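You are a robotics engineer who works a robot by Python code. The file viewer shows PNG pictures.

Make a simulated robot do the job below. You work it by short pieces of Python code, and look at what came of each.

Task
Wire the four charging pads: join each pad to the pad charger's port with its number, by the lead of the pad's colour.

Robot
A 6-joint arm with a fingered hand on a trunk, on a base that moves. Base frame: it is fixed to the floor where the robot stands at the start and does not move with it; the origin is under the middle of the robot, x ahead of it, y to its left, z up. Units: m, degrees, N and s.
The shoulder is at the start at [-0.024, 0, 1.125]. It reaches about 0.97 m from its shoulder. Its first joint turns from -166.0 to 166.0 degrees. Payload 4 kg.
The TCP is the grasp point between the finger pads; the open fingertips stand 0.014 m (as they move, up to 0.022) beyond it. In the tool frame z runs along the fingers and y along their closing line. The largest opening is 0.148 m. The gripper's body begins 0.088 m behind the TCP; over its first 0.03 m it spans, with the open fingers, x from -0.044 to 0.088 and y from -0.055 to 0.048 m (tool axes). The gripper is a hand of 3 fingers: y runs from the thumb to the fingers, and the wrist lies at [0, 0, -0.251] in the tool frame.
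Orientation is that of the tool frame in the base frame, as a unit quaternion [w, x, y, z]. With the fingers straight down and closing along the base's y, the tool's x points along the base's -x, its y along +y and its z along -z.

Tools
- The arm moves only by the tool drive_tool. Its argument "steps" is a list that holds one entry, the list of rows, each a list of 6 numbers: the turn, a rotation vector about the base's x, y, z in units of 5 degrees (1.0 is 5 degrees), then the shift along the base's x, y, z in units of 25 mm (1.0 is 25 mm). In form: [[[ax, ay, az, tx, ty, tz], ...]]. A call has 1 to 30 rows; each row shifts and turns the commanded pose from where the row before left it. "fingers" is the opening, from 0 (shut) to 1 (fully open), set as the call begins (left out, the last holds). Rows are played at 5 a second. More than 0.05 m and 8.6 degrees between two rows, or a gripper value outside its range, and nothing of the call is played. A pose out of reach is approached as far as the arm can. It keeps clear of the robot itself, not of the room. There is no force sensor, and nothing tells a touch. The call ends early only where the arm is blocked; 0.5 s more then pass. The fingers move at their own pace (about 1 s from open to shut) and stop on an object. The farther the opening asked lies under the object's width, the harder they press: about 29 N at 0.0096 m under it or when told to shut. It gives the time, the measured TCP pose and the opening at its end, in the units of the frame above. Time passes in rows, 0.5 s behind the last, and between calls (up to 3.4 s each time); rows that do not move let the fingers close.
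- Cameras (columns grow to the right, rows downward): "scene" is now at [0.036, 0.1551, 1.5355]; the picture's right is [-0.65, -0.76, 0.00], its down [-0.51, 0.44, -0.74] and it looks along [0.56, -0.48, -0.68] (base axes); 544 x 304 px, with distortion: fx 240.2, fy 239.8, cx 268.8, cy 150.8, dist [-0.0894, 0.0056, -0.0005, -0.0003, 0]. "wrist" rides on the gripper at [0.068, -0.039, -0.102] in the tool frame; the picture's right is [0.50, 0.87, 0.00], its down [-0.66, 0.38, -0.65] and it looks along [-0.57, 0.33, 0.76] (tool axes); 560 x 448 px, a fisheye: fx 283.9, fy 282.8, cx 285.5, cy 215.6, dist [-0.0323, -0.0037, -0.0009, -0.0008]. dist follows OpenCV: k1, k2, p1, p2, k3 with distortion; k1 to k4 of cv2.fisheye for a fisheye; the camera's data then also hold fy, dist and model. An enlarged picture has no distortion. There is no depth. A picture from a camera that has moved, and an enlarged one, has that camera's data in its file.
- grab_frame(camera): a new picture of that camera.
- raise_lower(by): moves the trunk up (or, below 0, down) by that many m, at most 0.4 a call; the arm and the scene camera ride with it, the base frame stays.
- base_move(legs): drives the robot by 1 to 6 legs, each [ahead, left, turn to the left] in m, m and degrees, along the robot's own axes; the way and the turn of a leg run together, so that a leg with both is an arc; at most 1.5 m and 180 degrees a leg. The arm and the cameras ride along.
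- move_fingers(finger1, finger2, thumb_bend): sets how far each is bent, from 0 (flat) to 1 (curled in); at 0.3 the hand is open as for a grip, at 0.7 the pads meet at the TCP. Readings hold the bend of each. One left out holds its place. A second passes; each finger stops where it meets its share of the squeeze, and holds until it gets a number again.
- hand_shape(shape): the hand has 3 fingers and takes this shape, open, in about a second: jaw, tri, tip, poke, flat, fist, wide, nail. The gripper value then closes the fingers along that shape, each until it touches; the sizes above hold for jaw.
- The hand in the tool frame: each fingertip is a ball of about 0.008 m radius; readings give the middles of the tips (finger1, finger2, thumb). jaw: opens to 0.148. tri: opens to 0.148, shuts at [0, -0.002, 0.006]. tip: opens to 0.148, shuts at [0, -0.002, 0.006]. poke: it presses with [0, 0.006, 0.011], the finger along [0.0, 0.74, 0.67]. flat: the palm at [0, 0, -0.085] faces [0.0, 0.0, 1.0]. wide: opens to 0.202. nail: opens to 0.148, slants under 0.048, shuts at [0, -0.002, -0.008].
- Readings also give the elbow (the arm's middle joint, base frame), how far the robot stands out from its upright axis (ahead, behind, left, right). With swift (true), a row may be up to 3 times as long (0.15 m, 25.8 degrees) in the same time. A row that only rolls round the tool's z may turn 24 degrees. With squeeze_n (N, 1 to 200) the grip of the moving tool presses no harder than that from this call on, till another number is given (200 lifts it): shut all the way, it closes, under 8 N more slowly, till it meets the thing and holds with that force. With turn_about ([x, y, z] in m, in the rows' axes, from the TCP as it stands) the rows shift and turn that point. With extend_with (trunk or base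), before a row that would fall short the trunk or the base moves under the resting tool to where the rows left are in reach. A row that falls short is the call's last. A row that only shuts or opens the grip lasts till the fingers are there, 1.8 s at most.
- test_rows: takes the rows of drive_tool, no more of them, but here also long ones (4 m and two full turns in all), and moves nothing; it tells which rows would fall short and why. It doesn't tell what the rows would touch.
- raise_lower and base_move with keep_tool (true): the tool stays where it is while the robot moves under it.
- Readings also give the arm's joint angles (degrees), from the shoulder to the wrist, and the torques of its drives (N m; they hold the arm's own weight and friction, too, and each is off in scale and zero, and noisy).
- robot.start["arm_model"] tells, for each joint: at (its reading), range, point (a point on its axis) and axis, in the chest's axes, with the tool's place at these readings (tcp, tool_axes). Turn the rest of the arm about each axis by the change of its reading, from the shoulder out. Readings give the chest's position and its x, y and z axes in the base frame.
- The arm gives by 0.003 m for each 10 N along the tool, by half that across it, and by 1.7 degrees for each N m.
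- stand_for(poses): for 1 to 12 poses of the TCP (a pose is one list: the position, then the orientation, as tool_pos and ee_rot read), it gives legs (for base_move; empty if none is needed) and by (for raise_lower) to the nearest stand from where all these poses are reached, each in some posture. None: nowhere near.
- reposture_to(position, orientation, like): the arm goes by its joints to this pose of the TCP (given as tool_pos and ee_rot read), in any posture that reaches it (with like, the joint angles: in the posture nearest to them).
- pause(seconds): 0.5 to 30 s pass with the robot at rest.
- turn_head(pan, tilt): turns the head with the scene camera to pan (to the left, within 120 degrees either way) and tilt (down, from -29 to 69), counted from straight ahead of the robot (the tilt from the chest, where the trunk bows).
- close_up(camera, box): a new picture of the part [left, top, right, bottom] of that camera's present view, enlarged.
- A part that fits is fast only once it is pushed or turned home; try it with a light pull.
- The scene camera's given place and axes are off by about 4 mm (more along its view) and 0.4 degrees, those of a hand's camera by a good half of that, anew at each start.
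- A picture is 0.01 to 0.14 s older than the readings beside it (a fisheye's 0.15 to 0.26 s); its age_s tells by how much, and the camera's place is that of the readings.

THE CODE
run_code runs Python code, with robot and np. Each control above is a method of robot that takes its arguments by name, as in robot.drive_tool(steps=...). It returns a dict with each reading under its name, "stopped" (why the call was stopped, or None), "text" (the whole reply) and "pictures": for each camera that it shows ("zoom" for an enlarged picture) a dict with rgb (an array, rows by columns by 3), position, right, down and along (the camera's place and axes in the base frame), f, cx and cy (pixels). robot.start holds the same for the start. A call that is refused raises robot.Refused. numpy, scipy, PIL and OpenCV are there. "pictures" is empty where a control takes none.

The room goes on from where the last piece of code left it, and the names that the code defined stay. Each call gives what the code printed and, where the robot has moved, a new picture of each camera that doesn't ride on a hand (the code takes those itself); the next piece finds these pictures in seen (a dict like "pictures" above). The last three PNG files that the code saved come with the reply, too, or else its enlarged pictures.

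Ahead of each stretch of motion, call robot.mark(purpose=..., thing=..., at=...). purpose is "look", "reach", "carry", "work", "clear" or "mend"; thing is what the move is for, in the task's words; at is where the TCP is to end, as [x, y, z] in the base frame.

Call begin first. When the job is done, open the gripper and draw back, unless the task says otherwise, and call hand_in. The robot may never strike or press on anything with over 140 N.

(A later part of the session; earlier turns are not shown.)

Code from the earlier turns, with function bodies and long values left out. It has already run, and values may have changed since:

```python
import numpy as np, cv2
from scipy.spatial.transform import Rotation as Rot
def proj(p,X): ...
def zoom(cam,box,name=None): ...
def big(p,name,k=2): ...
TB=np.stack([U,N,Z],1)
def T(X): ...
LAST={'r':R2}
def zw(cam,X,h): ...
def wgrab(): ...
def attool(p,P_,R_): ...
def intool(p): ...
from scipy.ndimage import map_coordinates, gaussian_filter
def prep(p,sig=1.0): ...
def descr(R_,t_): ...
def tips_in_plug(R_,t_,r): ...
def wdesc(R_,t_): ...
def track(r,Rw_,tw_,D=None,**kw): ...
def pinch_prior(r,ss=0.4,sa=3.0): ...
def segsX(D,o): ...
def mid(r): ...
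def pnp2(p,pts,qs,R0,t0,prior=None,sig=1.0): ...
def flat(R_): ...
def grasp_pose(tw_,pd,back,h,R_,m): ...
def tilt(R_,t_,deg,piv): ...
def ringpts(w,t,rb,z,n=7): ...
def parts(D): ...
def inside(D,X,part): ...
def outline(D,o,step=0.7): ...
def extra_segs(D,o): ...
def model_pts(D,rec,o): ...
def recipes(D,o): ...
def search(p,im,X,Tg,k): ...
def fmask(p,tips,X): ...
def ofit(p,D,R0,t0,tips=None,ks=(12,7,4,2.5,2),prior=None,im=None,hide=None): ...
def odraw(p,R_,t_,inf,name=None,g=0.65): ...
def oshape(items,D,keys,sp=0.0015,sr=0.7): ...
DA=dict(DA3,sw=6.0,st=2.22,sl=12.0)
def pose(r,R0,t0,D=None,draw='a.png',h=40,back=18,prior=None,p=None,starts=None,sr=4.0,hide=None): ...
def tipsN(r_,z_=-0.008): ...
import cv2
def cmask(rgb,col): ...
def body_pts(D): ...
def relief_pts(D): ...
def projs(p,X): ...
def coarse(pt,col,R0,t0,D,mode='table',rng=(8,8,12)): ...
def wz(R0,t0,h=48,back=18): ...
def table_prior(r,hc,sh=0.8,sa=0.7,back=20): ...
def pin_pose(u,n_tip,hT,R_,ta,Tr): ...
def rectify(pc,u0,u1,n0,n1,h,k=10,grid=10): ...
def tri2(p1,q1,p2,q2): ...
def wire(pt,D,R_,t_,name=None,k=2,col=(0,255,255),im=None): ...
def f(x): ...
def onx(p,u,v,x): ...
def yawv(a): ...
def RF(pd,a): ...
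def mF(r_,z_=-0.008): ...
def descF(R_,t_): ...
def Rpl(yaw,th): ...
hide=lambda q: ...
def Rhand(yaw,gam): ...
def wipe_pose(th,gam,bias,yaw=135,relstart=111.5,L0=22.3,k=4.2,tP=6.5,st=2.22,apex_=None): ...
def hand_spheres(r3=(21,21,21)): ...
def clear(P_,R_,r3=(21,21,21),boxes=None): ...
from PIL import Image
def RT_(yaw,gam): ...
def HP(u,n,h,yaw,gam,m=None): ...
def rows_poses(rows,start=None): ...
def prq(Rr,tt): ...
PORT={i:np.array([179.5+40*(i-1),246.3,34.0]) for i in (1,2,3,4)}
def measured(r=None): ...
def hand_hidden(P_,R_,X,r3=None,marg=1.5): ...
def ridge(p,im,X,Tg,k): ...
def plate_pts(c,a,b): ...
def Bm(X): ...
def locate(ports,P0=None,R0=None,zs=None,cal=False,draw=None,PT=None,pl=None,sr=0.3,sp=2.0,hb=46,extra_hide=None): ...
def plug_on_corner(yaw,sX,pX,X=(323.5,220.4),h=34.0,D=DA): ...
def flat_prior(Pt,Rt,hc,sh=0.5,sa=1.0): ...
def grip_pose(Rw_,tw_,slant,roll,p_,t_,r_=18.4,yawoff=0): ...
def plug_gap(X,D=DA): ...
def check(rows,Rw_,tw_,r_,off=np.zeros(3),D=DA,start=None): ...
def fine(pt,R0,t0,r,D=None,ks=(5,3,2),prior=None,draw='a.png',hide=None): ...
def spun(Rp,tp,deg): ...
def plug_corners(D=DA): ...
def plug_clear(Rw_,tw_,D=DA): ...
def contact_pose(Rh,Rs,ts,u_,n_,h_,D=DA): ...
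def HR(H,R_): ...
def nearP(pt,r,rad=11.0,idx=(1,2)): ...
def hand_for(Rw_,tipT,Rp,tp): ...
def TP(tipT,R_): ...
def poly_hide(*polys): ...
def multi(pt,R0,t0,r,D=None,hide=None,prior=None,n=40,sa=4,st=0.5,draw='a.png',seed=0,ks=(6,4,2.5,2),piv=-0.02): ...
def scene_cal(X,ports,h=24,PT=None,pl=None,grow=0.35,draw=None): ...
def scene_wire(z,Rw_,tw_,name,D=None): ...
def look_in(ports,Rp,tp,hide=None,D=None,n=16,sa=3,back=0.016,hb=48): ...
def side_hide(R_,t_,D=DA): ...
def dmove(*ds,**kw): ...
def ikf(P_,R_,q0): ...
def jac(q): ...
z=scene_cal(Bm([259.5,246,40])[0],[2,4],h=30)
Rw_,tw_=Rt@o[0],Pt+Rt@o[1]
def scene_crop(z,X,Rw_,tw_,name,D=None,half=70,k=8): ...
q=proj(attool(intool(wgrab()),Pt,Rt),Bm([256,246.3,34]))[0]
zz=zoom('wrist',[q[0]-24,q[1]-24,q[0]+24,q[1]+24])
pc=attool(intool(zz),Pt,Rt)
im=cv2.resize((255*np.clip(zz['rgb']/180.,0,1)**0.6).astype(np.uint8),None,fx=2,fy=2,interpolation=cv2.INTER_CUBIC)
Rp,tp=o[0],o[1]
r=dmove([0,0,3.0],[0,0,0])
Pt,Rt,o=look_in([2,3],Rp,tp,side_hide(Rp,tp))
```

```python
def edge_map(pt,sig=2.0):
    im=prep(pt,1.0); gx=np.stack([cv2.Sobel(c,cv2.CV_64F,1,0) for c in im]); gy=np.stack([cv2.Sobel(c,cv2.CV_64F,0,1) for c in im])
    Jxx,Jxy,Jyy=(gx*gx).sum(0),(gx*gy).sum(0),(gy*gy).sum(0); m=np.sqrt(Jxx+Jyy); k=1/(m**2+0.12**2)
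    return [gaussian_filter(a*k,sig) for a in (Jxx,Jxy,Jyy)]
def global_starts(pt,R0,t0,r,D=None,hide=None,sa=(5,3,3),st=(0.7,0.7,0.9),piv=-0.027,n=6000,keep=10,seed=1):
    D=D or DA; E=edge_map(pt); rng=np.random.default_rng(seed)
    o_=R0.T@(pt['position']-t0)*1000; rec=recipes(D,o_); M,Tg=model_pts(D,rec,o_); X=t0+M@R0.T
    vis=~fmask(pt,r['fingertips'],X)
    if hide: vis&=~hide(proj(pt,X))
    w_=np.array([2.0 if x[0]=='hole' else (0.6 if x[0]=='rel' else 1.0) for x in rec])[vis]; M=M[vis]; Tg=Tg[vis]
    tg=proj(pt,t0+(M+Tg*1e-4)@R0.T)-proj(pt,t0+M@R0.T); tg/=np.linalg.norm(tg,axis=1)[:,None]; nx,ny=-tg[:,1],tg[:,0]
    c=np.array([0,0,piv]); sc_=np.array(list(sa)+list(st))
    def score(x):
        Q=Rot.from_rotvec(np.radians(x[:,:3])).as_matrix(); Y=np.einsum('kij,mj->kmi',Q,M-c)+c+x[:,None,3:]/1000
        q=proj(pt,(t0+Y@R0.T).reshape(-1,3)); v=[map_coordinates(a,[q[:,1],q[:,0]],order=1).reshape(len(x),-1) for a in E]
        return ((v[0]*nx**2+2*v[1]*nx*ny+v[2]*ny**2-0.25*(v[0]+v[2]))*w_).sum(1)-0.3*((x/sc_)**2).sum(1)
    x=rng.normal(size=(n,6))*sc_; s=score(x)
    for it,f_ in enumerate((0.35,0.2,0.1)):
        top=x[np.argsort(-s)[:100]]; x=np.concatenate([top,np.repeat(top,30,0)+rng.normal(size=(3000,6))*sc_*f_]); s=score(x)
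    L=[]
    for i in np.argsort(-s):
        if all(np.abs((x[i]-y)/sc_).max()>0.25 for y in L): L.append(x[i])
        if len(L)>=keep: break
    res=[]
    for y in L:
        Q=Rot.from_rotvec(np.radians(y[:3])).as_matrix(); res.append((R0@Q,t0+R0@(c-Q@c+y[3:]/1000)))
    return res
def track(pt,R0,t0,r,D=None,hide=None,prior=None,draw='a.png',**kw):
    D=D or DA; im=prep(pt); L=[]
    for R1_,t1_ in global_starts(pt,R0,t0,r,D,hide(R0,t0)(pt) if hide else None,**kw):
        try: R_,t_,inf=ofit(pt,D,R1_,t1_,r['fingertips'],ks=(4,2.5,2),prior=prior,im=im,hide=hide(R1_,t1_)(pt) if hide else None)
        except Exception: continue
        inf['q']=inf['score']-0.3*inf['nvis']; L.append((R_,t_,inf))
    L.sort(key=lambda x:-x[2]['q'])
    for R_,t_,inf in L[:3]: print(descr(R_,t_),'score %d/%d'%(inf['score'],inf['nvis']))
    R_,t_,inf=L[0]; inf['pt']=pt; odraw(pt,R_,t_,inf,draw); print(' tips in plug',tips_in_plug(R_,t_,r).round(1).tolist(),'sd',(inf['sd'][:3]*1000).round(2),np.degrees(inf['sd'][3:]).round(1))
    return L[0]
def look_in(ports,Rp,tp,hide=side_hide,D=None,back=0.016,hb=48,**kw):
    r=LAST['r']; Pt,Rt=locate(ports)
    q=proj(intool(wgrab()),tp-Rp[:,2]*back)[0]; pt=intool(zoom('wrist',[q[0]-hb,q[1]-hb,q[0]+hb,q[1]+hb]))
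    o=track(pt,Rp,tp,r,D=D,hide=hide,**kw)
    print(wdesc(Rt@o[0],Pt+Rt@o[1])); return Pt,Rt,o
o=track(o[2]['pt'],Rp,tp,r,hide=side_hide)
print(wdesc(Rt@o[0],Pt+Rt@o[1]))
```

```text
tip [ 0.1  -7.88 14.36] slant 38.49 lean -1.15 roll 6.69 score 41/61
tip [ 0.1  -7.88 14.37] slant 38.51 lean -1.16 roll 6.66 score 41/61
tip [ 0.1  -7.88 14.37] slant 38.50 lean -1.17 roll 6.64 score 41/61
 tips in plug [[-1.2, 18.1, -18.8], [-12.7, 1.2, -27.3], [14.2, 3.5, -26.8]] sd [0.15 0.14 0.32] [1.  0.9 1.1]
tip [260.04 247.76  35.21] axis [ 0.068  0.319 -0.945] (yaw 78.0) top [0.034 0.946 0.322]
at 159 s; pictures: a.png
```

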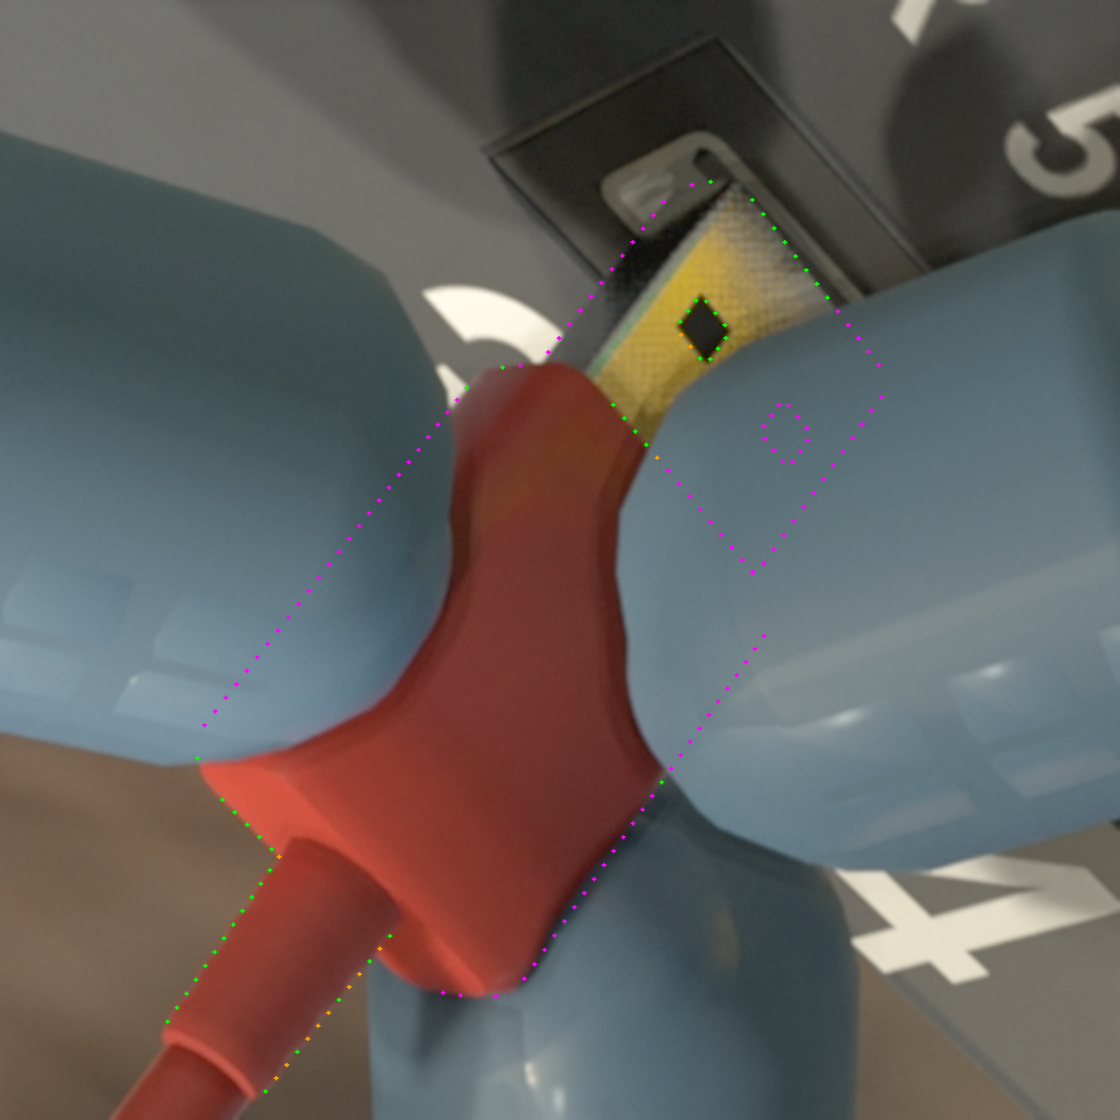

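```python
Rp,tp=o[0],o[1]
r=dmove([-0.9,-1.7,0],[0,0,-1.5],[0,0,-1.6],[0,0.2,-1.4])
Pt,Rt,o=look_in([2,3],Rp,tp)
big(o[2]['pt'],'b.png')
```

```text
t 160.5 tcp(T) [258.5663 244.1366  49.3   ] err mm(T) [ 2.0789 -1.5336  2.2625] rot err [0.5047 0.2807 0.1941] stopped None
 bend [0.75, 0.71, 0.59] tips [[0.0092, 0.0048, -0.0116], [-0.0125, 0.0079, -0.0085], [-0.0004, -0.0146, -0.0092]] 
 q [2.2, 64.9, 0.0, 43.4, 0.7, 83.5, 67.4] tau [1.57, -23.14, 0.44, -5.49, 0.06, -0.75, -0.13]
locate: true-read [-0.89  0.5   0.48] rot [-0.06  0.09  0.14] sd [0.06 0.1  0.11] inl 83/100 true-cmd [ 1.19 -1.04  2.74] 
tip [-0.43 -7.25 13.27] slant 37.87 lean -2.93 roll 3.90 score 36/59
tip [-0.43 -7.24 13.29] slant 37.90 lean -2.95 roll 3.83 score 36/59
tip [-0.43 -7.25 13.27] slant 37.86 lean -2.92 roll 3.93 score 36/59
 tips in plug [[-0.3, 17.8, -17.7], [-12.3, 1.4, -26.5], [13.2, 2.9, -26.2]] sd [0.15 0.18 0.32] [1.6 1.3 1.6]
tip [258.15 247.08  34.86] axis [ 0.034  0.319 -0.947] (yaw 83.9) top [0.08  0.944 0.321]
at 161 s; pictures: scene, a.png, b.png
```

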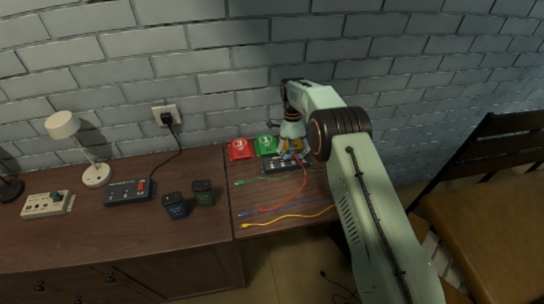

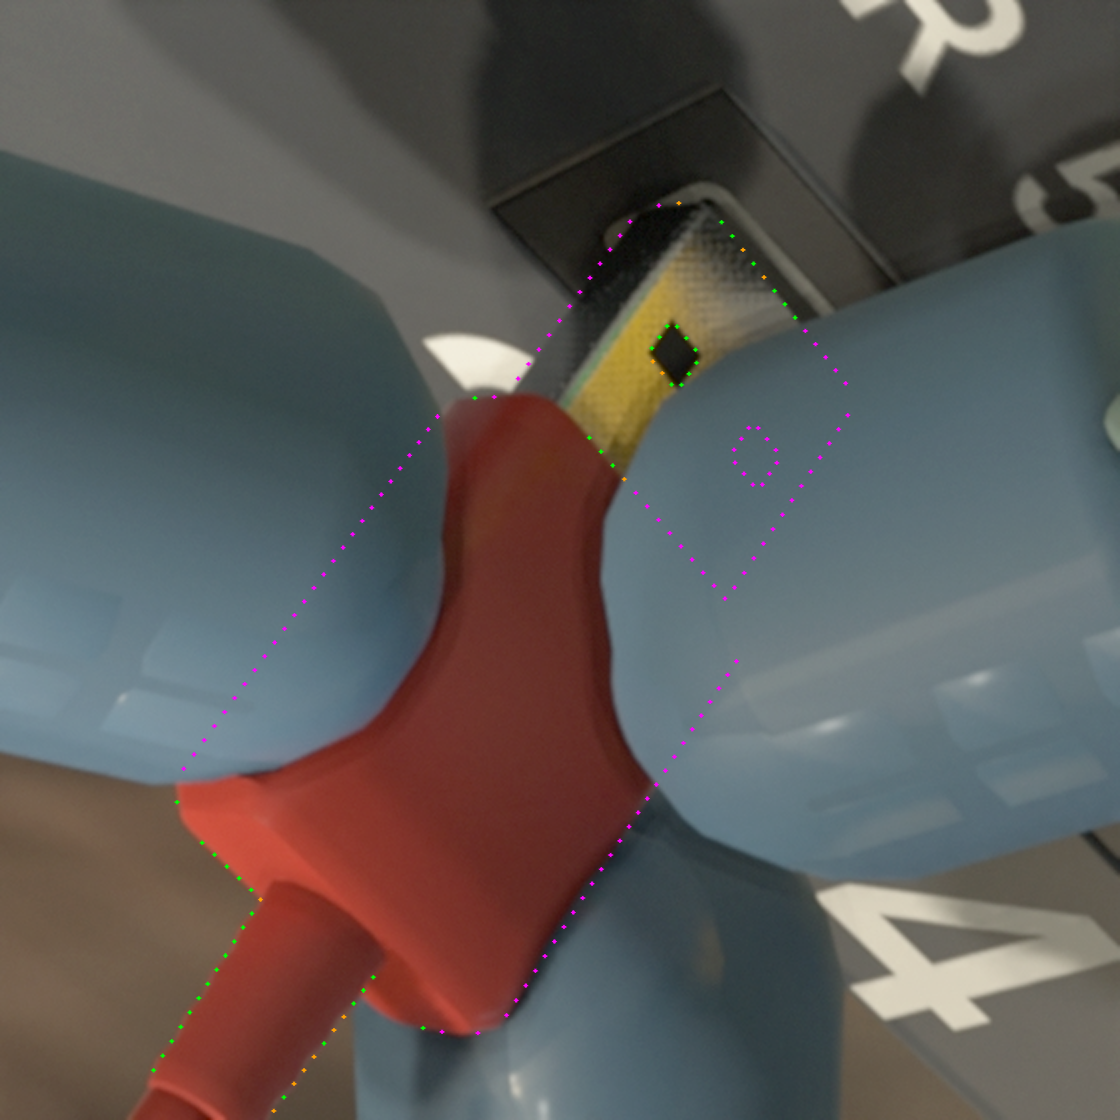

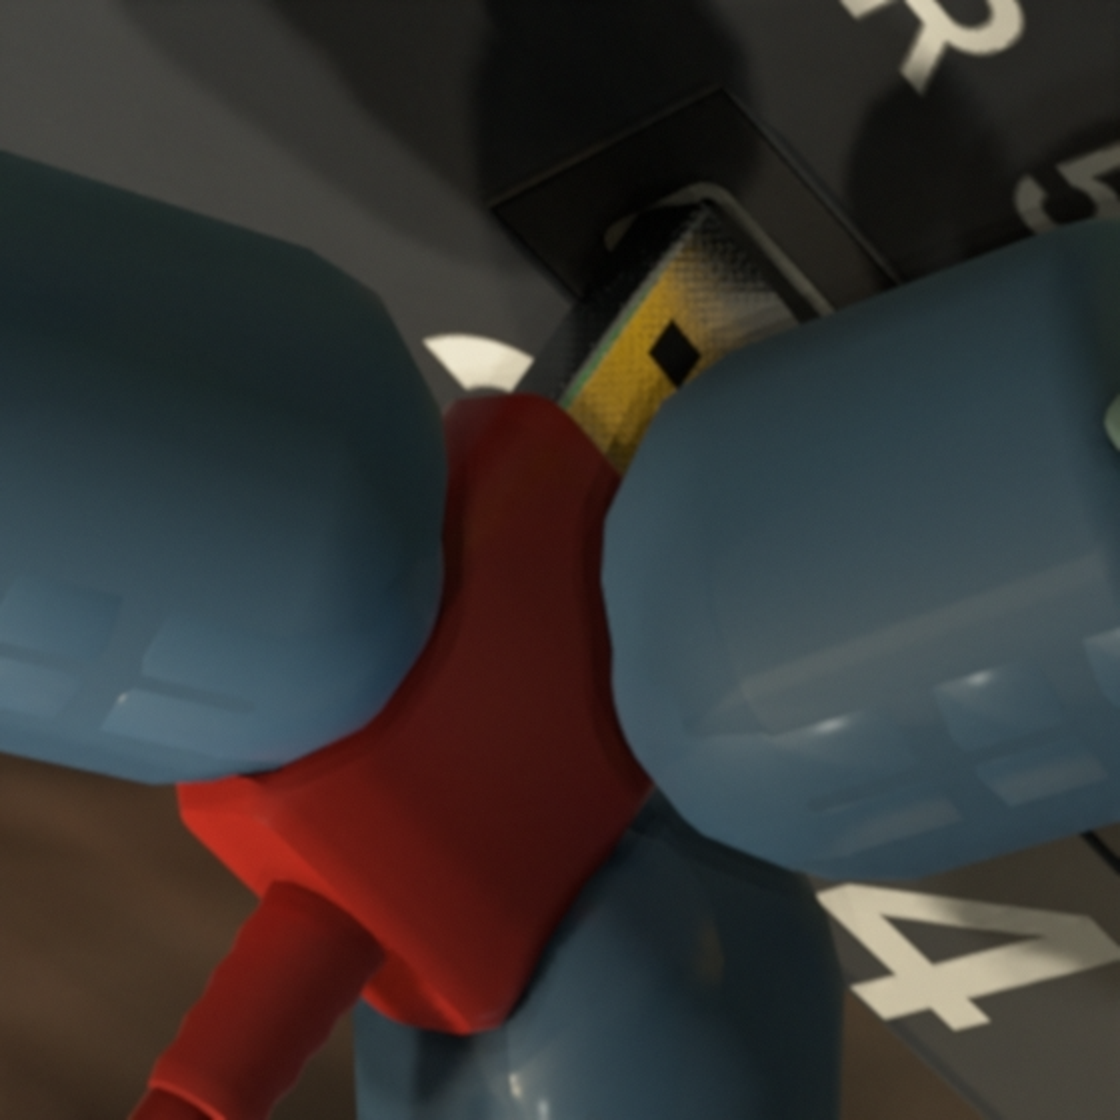

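```python
Rp,tp=o[0],o[1]
r=dmove([0,0,3.0],[0.8,-0.4,2.6],[0.9,-0.5,0],[0,0,0],[0,0.2,-1.4],tail=1)
Pt,Rt,o=look_in([2,3],Rp,tp)
```

```text
t 162.3 tcp(T) [259.5226 244.429   52.4   ] err mm(T) [ 1.3352 -0.5412  1.1625] rot err [0.3784 0.247  0.2042] stopped None
 bend [0.75, 0.71, 0.59] tips [[0.0092, 0.0048, -0.0116], [-0.0125, 0.0079, -0.0085], [0.0002, -0.0159, -0.0094]] 
 q [2.3, 64.4, 0.0, 43.8, 0.7, 83.5, 67.4] tau [1.61, -26.76, 0.49, -5.8, -0.02, 0.08, -0.11]
locate: true-read [-0.85 -0.13 -0.3 ] rot [-0.11 -0.02  0.03] sd [0.06 0.1  0.11] inl 95/105 true-cmd [ 0.48 -0.67  0.86] 
tip [-0.41 -8.4  13.72] slant 39.87 lean -2.15 roll 5.00 score 38/59
tip [-0.42 -8.41 13.7 ] slant 39.83 lean -2.11 roll 5.06 score 38/59
tip [-0.44 -8.38 13.77] slant 39.94 lean -2.30 roll 4.50 score 39/61
 tips in plug [[-0.8, 17.7, -18.2], [-12.7, 1.4, -27.3], [14.2, 3.7, -27.6]] sd [0.14 0.16 0.31] [1.5 1.3 1.4]
tip [259.39 247.61  36.36] axis [ 0.055  0.346 -0.936] (yaw 80.9) top [0.059 0.935 0.349]
at 162 s; pictures: scene, a.png
```

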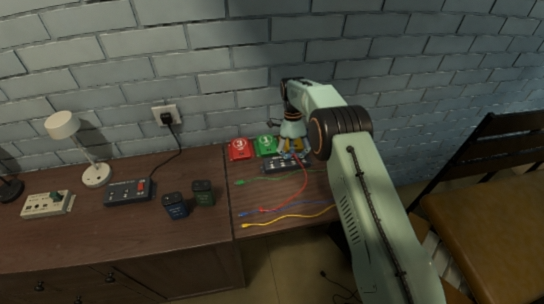

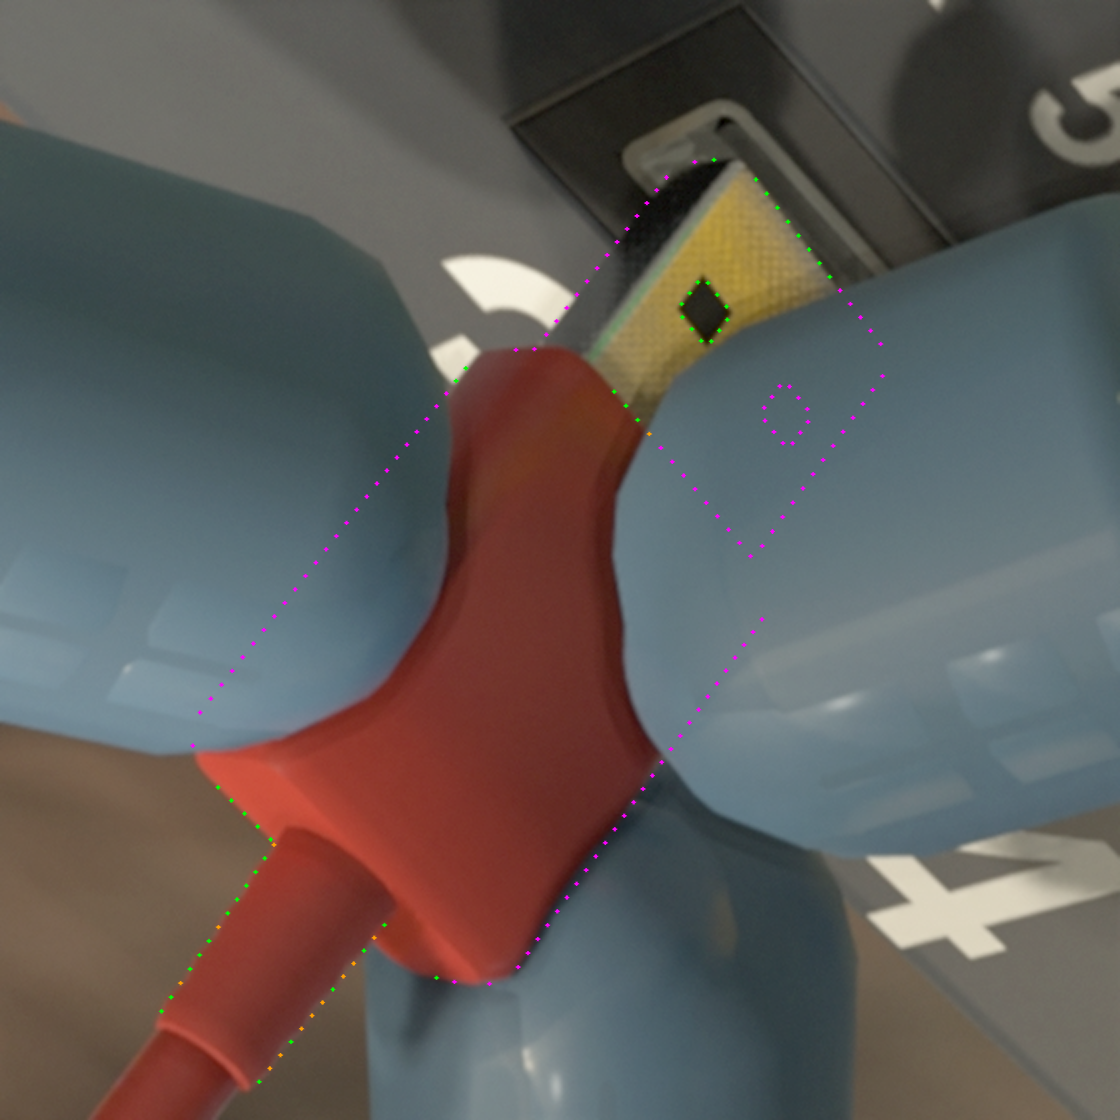

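```python
Rp,tp=o[0],o[1]
r=dmove([0,-0.5,-1.6],[0,0,-1.7],[0,0.1,-1.6],tail=1)
Pt,Rt,o=look_in([2,3],Rp,tp)
big(o[2]['pt'],'b.png')
```

```text
t 163.3 tcp(T) [260.9309 242.559   47.9   ] err mm(T) [ 2.7434 -2.0112  1.5625] rot err [0.5047 0.2807 0.1941] stopped None
 bend [0.75, 0.72, 0.59] tips [[0.0092, 0.0048, -0.0116], [-0.0125, 0.0079, -0.0085], [0.0002, -0.0159, -0.0094]] 
 q [2.4, 64.5, 0.0, 44.5, 0.7, 82.8, 67.3] tau [1.38, -25.25, 0.14, -5.73, -0.18, -0.25, -0.03]
locate: true-read [-1.38  0.12 -0.43] rot [-0.18  0.1  -0.06] sd [0.04 0.09 0.09] inl 84/100 true-cmd [ 1.36 -1.89  1.13] 
tip [-1.23 -8.4  12.75] slant 40.51 lean -3.44 roll 8.43 score 38/62
tip [-1.24 -8.4  12.73] slant 40.49 lean -3.42 roll 8.48 score 38/62
tip [-1.24 -8.41 12.73] slant 40.50 lean -3.42 roll 8.49 score 38/62
 tips in plug [[-2.3, 17.2, -17.2], [-12.9, 0.3, -26.9], [13.8, 4.2, -26.5]] sd [0.15 0.16 0.27] [1.4 1.1 1.3]
tip [259.45 246.47  32.63] axis [ 0.033  0.361 -0.932] (yaw 84.8) top [0.001 0.932 0.361]
at 163 s; pictures: scene, a.png, b.png
```

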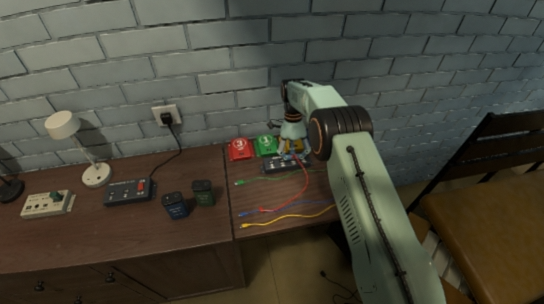

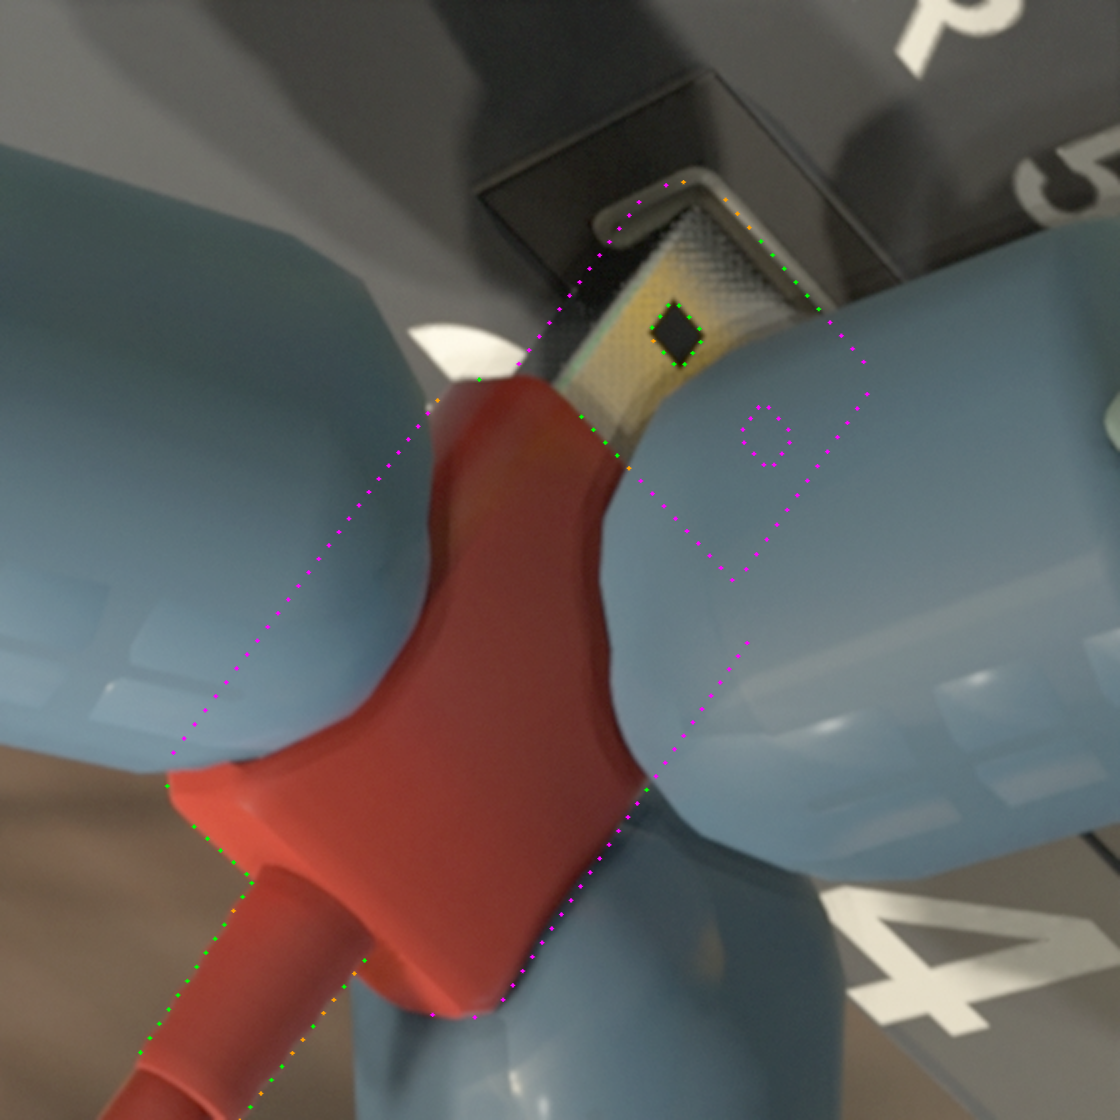

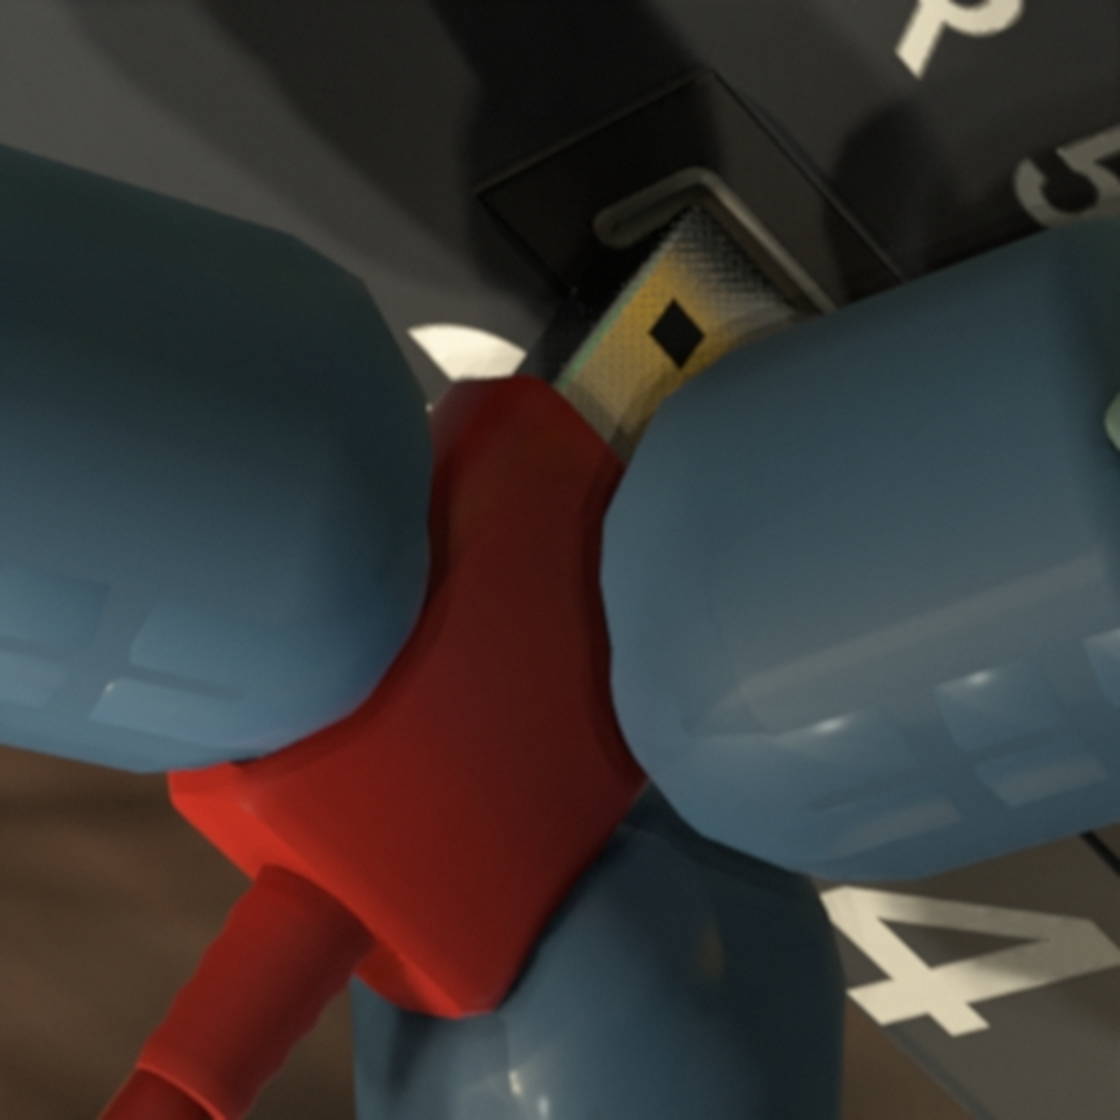

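```python
Rp,tp=o[0],o[1]
tips=np.array(r['fingertips']); mH=(tips[1]+tips[2])/2; aH=tips[2]-tips[1]; aH/=np.linalg.norm(aH)
r=dmove([0.1,1.5,-0.5],[0.2,2.4,-0.3],[0.2,2.4,-0.2],[0.2,2.4,-0.4],[0.1,1.5,-0.6],tail=1)
Rs,ts=spun(Rp,tp,20)
Pt,Rt,o=look_in([2,3],Rs,ts,st=(1,1,1.5))
big(o[2]['pt'],'b.png')
z=zw('scene',Bm([251,256,45])[0],24); big(z,'c.png')
```

```text
t 164.6 tcp(T) [260.722  253.1612  46.6   ] err mm(T) [ 1.7345 -1.609   2.2625] rot err [0.3784 0.247  0.2042] stopped None
 bend [0.75, 0.71, 0.59] tips [[0.0092, 0.0048, -0.0116], [-0.0134, 0.0081, -0.0081], [0.0001, -0.0164, -0.0084]] 
 q [2.3, 67.8, 0.0, 37.7, 0.7, 86.3, 67.4] tau [1.93, -24.47, 0.09, -6.28, -0.02, -0.66, -0.12]
locate: true-read [-0.88 -0.    0.29] rot [-0.15  0.02 -0.04] sd [0.07 0.22 0.14] inl 67/93 true-cmd [ 0.85 -1.61  2.55] 
tip [ 0.81  1.4  19.18] slant 18.80 lean -1.46 roll 5.71 score 40/76
tip [ 0.94  1.45 19.56] slant 19.24 lean -1.93 roll 5.31 score 40/79
tip [ 0.95  1.46 19.7 ] slant 19.43 lean -2.27 roll 4.91 score 38/80
 tips in plug [[-0.2, 21.1, -25.3], [-12.4, 1.7, -28.1], [15.4, 4.1, -27.9]] sd [0.3 0.2 0.6] [0.5 0.7 0.9]
tip [259.95 245.34  29.3 ] axis [ 0.008 -0.011 -1.   ] (yaw -54.9) top [ 0.071  0.997 -0.011]
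at 165 s; pictures: scene, a.png, b.png, c.png
```

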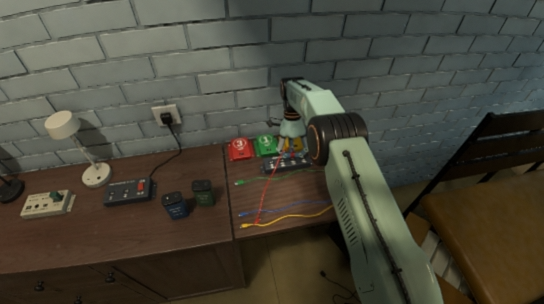

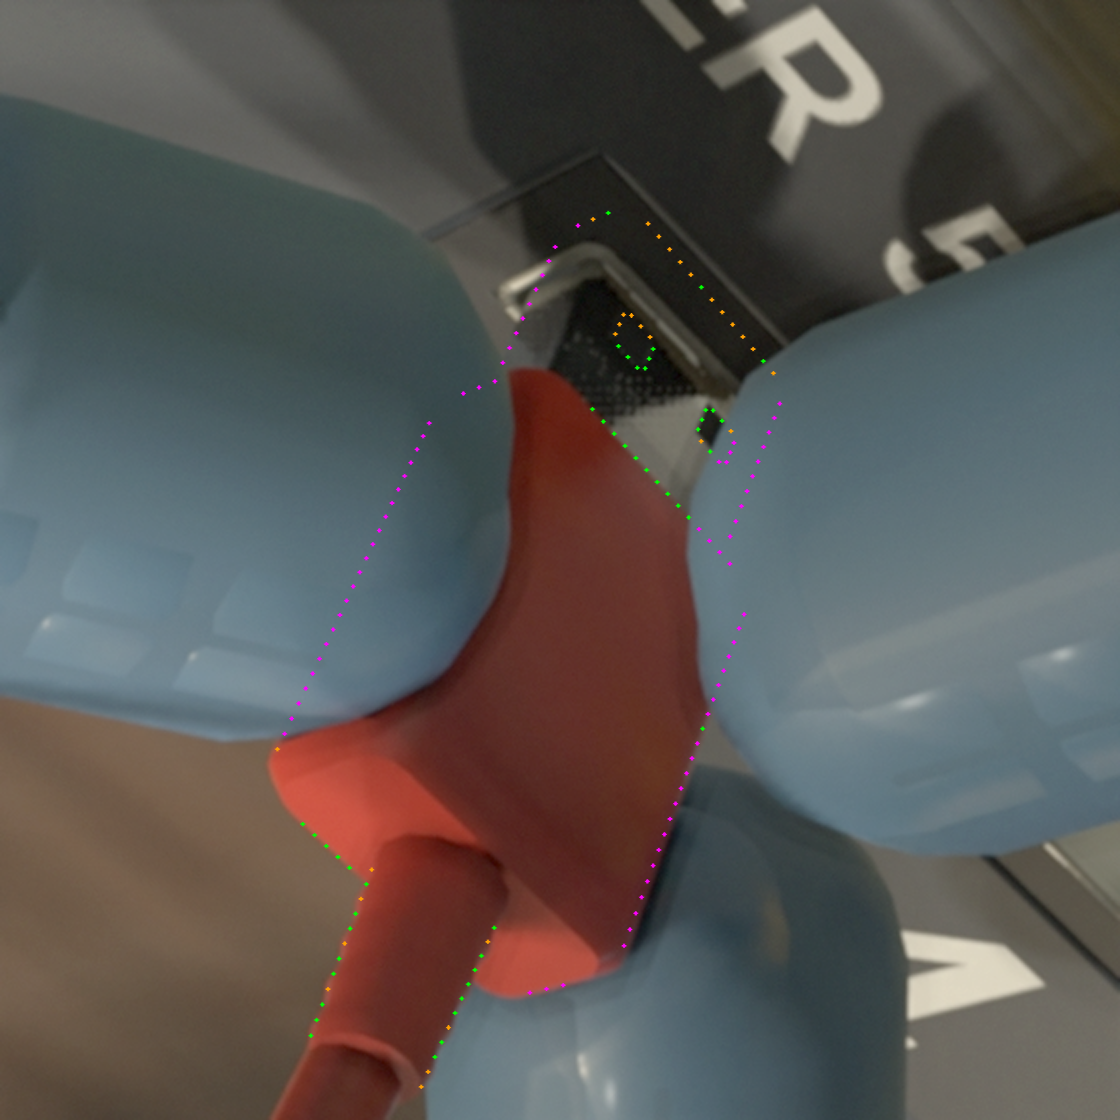

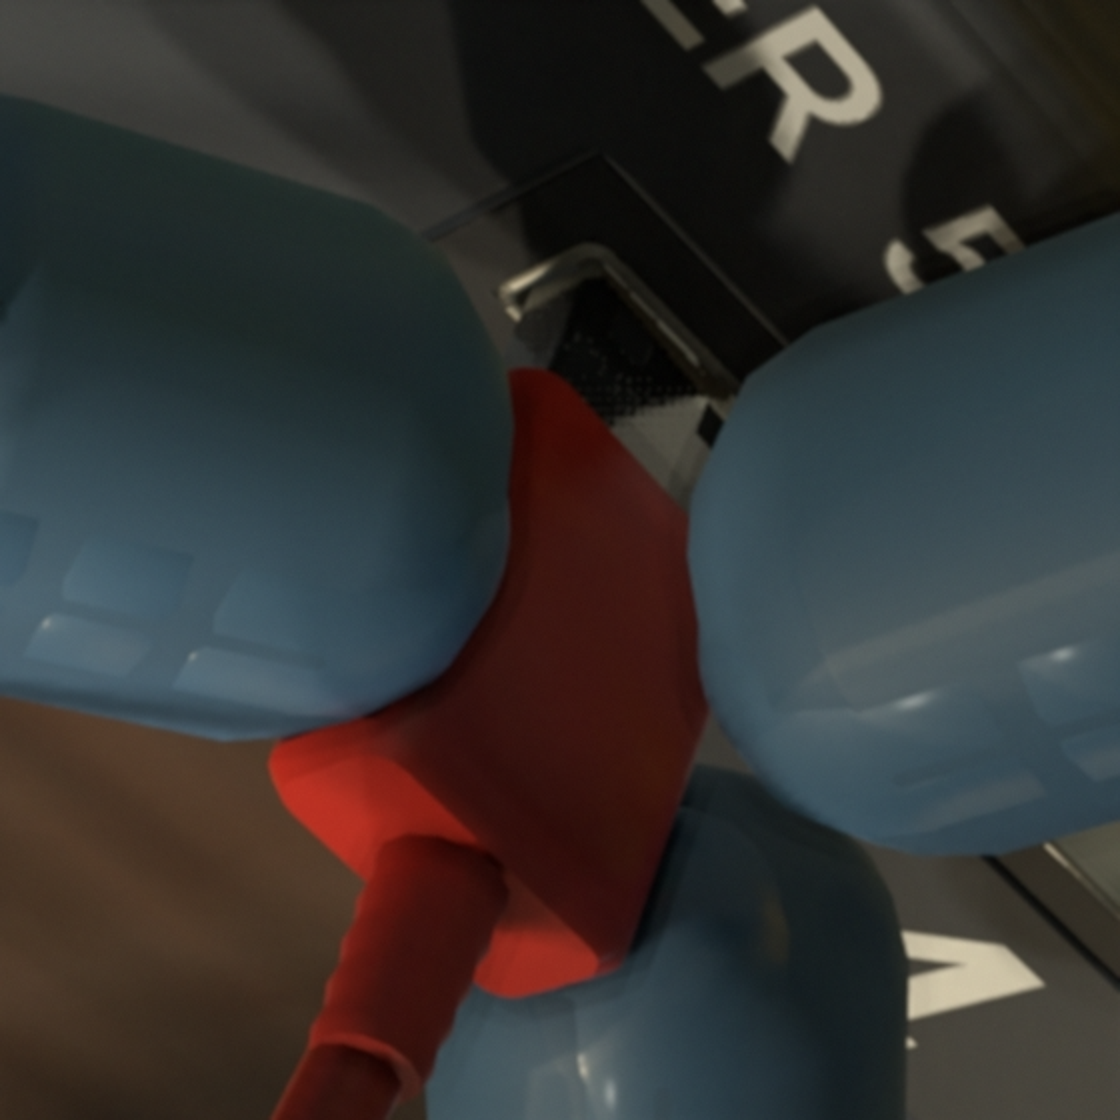

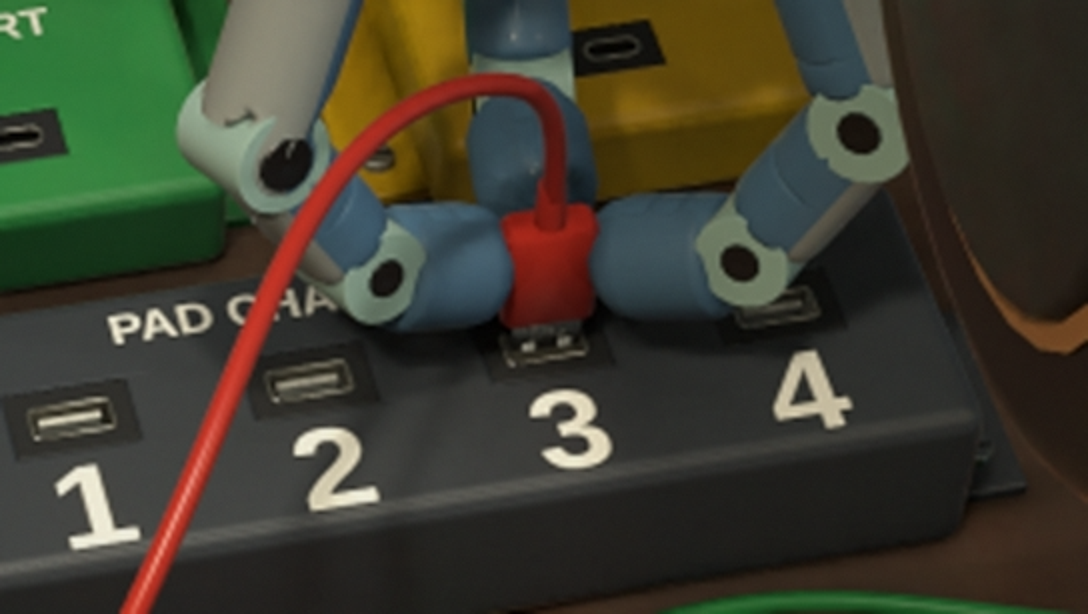

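```python
Rp,tp=o[0],o[1]
def in_port(Pt,Rt,c,sp=0.4,sa=2.5):
    def pr(Rr,tt):
        Rw_=Rt@Rr; X=T(Pt+Rt@(tt-Rr[:,2]*0.004))*1000; A=TB.T@Rw_
        return [(X[0]-c[0])/sp,(X[1]-c[1])/sp,np.degrees(A[0,2])/sa,np.degrees(A[1,2])/sa,np.degrees(A[0,1])/sa]
    return pr
def below(pt_,Pt,Rt,R_,t_,h=34.0,D=DA):
    """picture area of the part of the shell that is inside the port"""
    depth=h-T(Pt+Rt@t_)[2]*1000+0.3
    if depth<=0: return lambda q:np.zeros(len(q),bool)
    a=proj(pt_,t_+np.array([[sx*(D['sw']+0.6),sy*(D['st']+0.6),p_] for sx in (-1,1) for sy in (-1,1) for p_ in (2,-depth)])/1000@R_.T)
    hull=cv2.convexHull(a.astype(np.float32))
    return lambda q:np.array([cv2.pointPolygonTest(hull,(float(x),float(y)),False)>=0 for x,y in q])
def look_deep(ports,c,Rp,tp,D=None,**kw):
    D=D or DA; r=LAST['r']; Pt,Rt=locate(ports)
    q=proj(intool(wgrab()),tp-Rp[:,2]*0.02)[0]; pt=intool(zoom('wrist',[q[0]-46,q[1]-46,q[0]+46,q[1]+46]))
    def hide(R_,t_):
        def mk(pt_):
            h1=below(pt_,Pt,Rt,R_,t_,c[2],D); h2=nearP(pt_,r,7.5,(1,)); return lambda q:h1(q)|h2(q)
        return mk
    o=track(pt,Rp,tp,r,D=D,hide=hide,prior=in_port(Pt,Rt,c),**kw)
    print(wdesc(Rt@o[0],Pt+Rt@o[1])); return Pt,Rt,o
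r=dmove([0,0.1,-1.6],[0,0.1,-1.7],[0,0,-1.7],tail=1)
Pt,Rt,o=look_deep([2,3],PORT[3],Rp,tp-Rp[:,2]*0.001,sa=(2,2,2),st=(0.7,0.7,1.5))
big(o[2]['pt'],'b.png')
z=zw('scene',Bm([251,256,45])[0],24); big(z,'c.png')
```

```text
t 166.0 tcp(T) [260.605  253.5437  41.    ] err mm(T) [ 1.6176 -1.4265  1.6625] rot err [0.3784 0.247  0.2042] stopped None
 bend [0.75, 0.71, 0.59] tips [[0.0092, 0.0048, -0.0116], [-0.0139, 0.0084, -0.0076], [0.0002, -0.0157, -0.0092]] 
 q [2.3, 68.4, 0.0, 37.2, 0.7, 86.2, 67.4] tau [1.21, -23.2, 0.12, -5.63, 0.14, -1.15, -0.06]
locate: true-read [-0.72  0.02  1.99] rot [-0.26  0.12 -0.  ] sd [0.06 0.13 0.14] inl 68/83 true-cmd [ 0.9  -1.41  3.65] 
tip [ 0.39  1.5  17.34] slant 16.77 lean -2.99 roll 9.99 score 19/34
tip [ 0.39  1.5  17.34] slant 16.77 lean -2.99 roll 9.99 score 19/34
tip [ 0.38  1.5  17.36] slant 16.80 lean -3.04 roll 9.92 score 19/34
 tips in plug [[-1.4, 19.8, -24.2], [-12.5, -1.1, -26.4], [14.9, 4.4, -26.4]] sd [0.45 0.25 0.57] [0.6 1.8 2. ]
tip [259.57 246.31  27.17] axis [-0.026 -0.044 -0.999] (yaw -120.9) top [-0.003  0.999 -0.044]
at 166 s; pictures: scene, a.png, b.png, c.png
```

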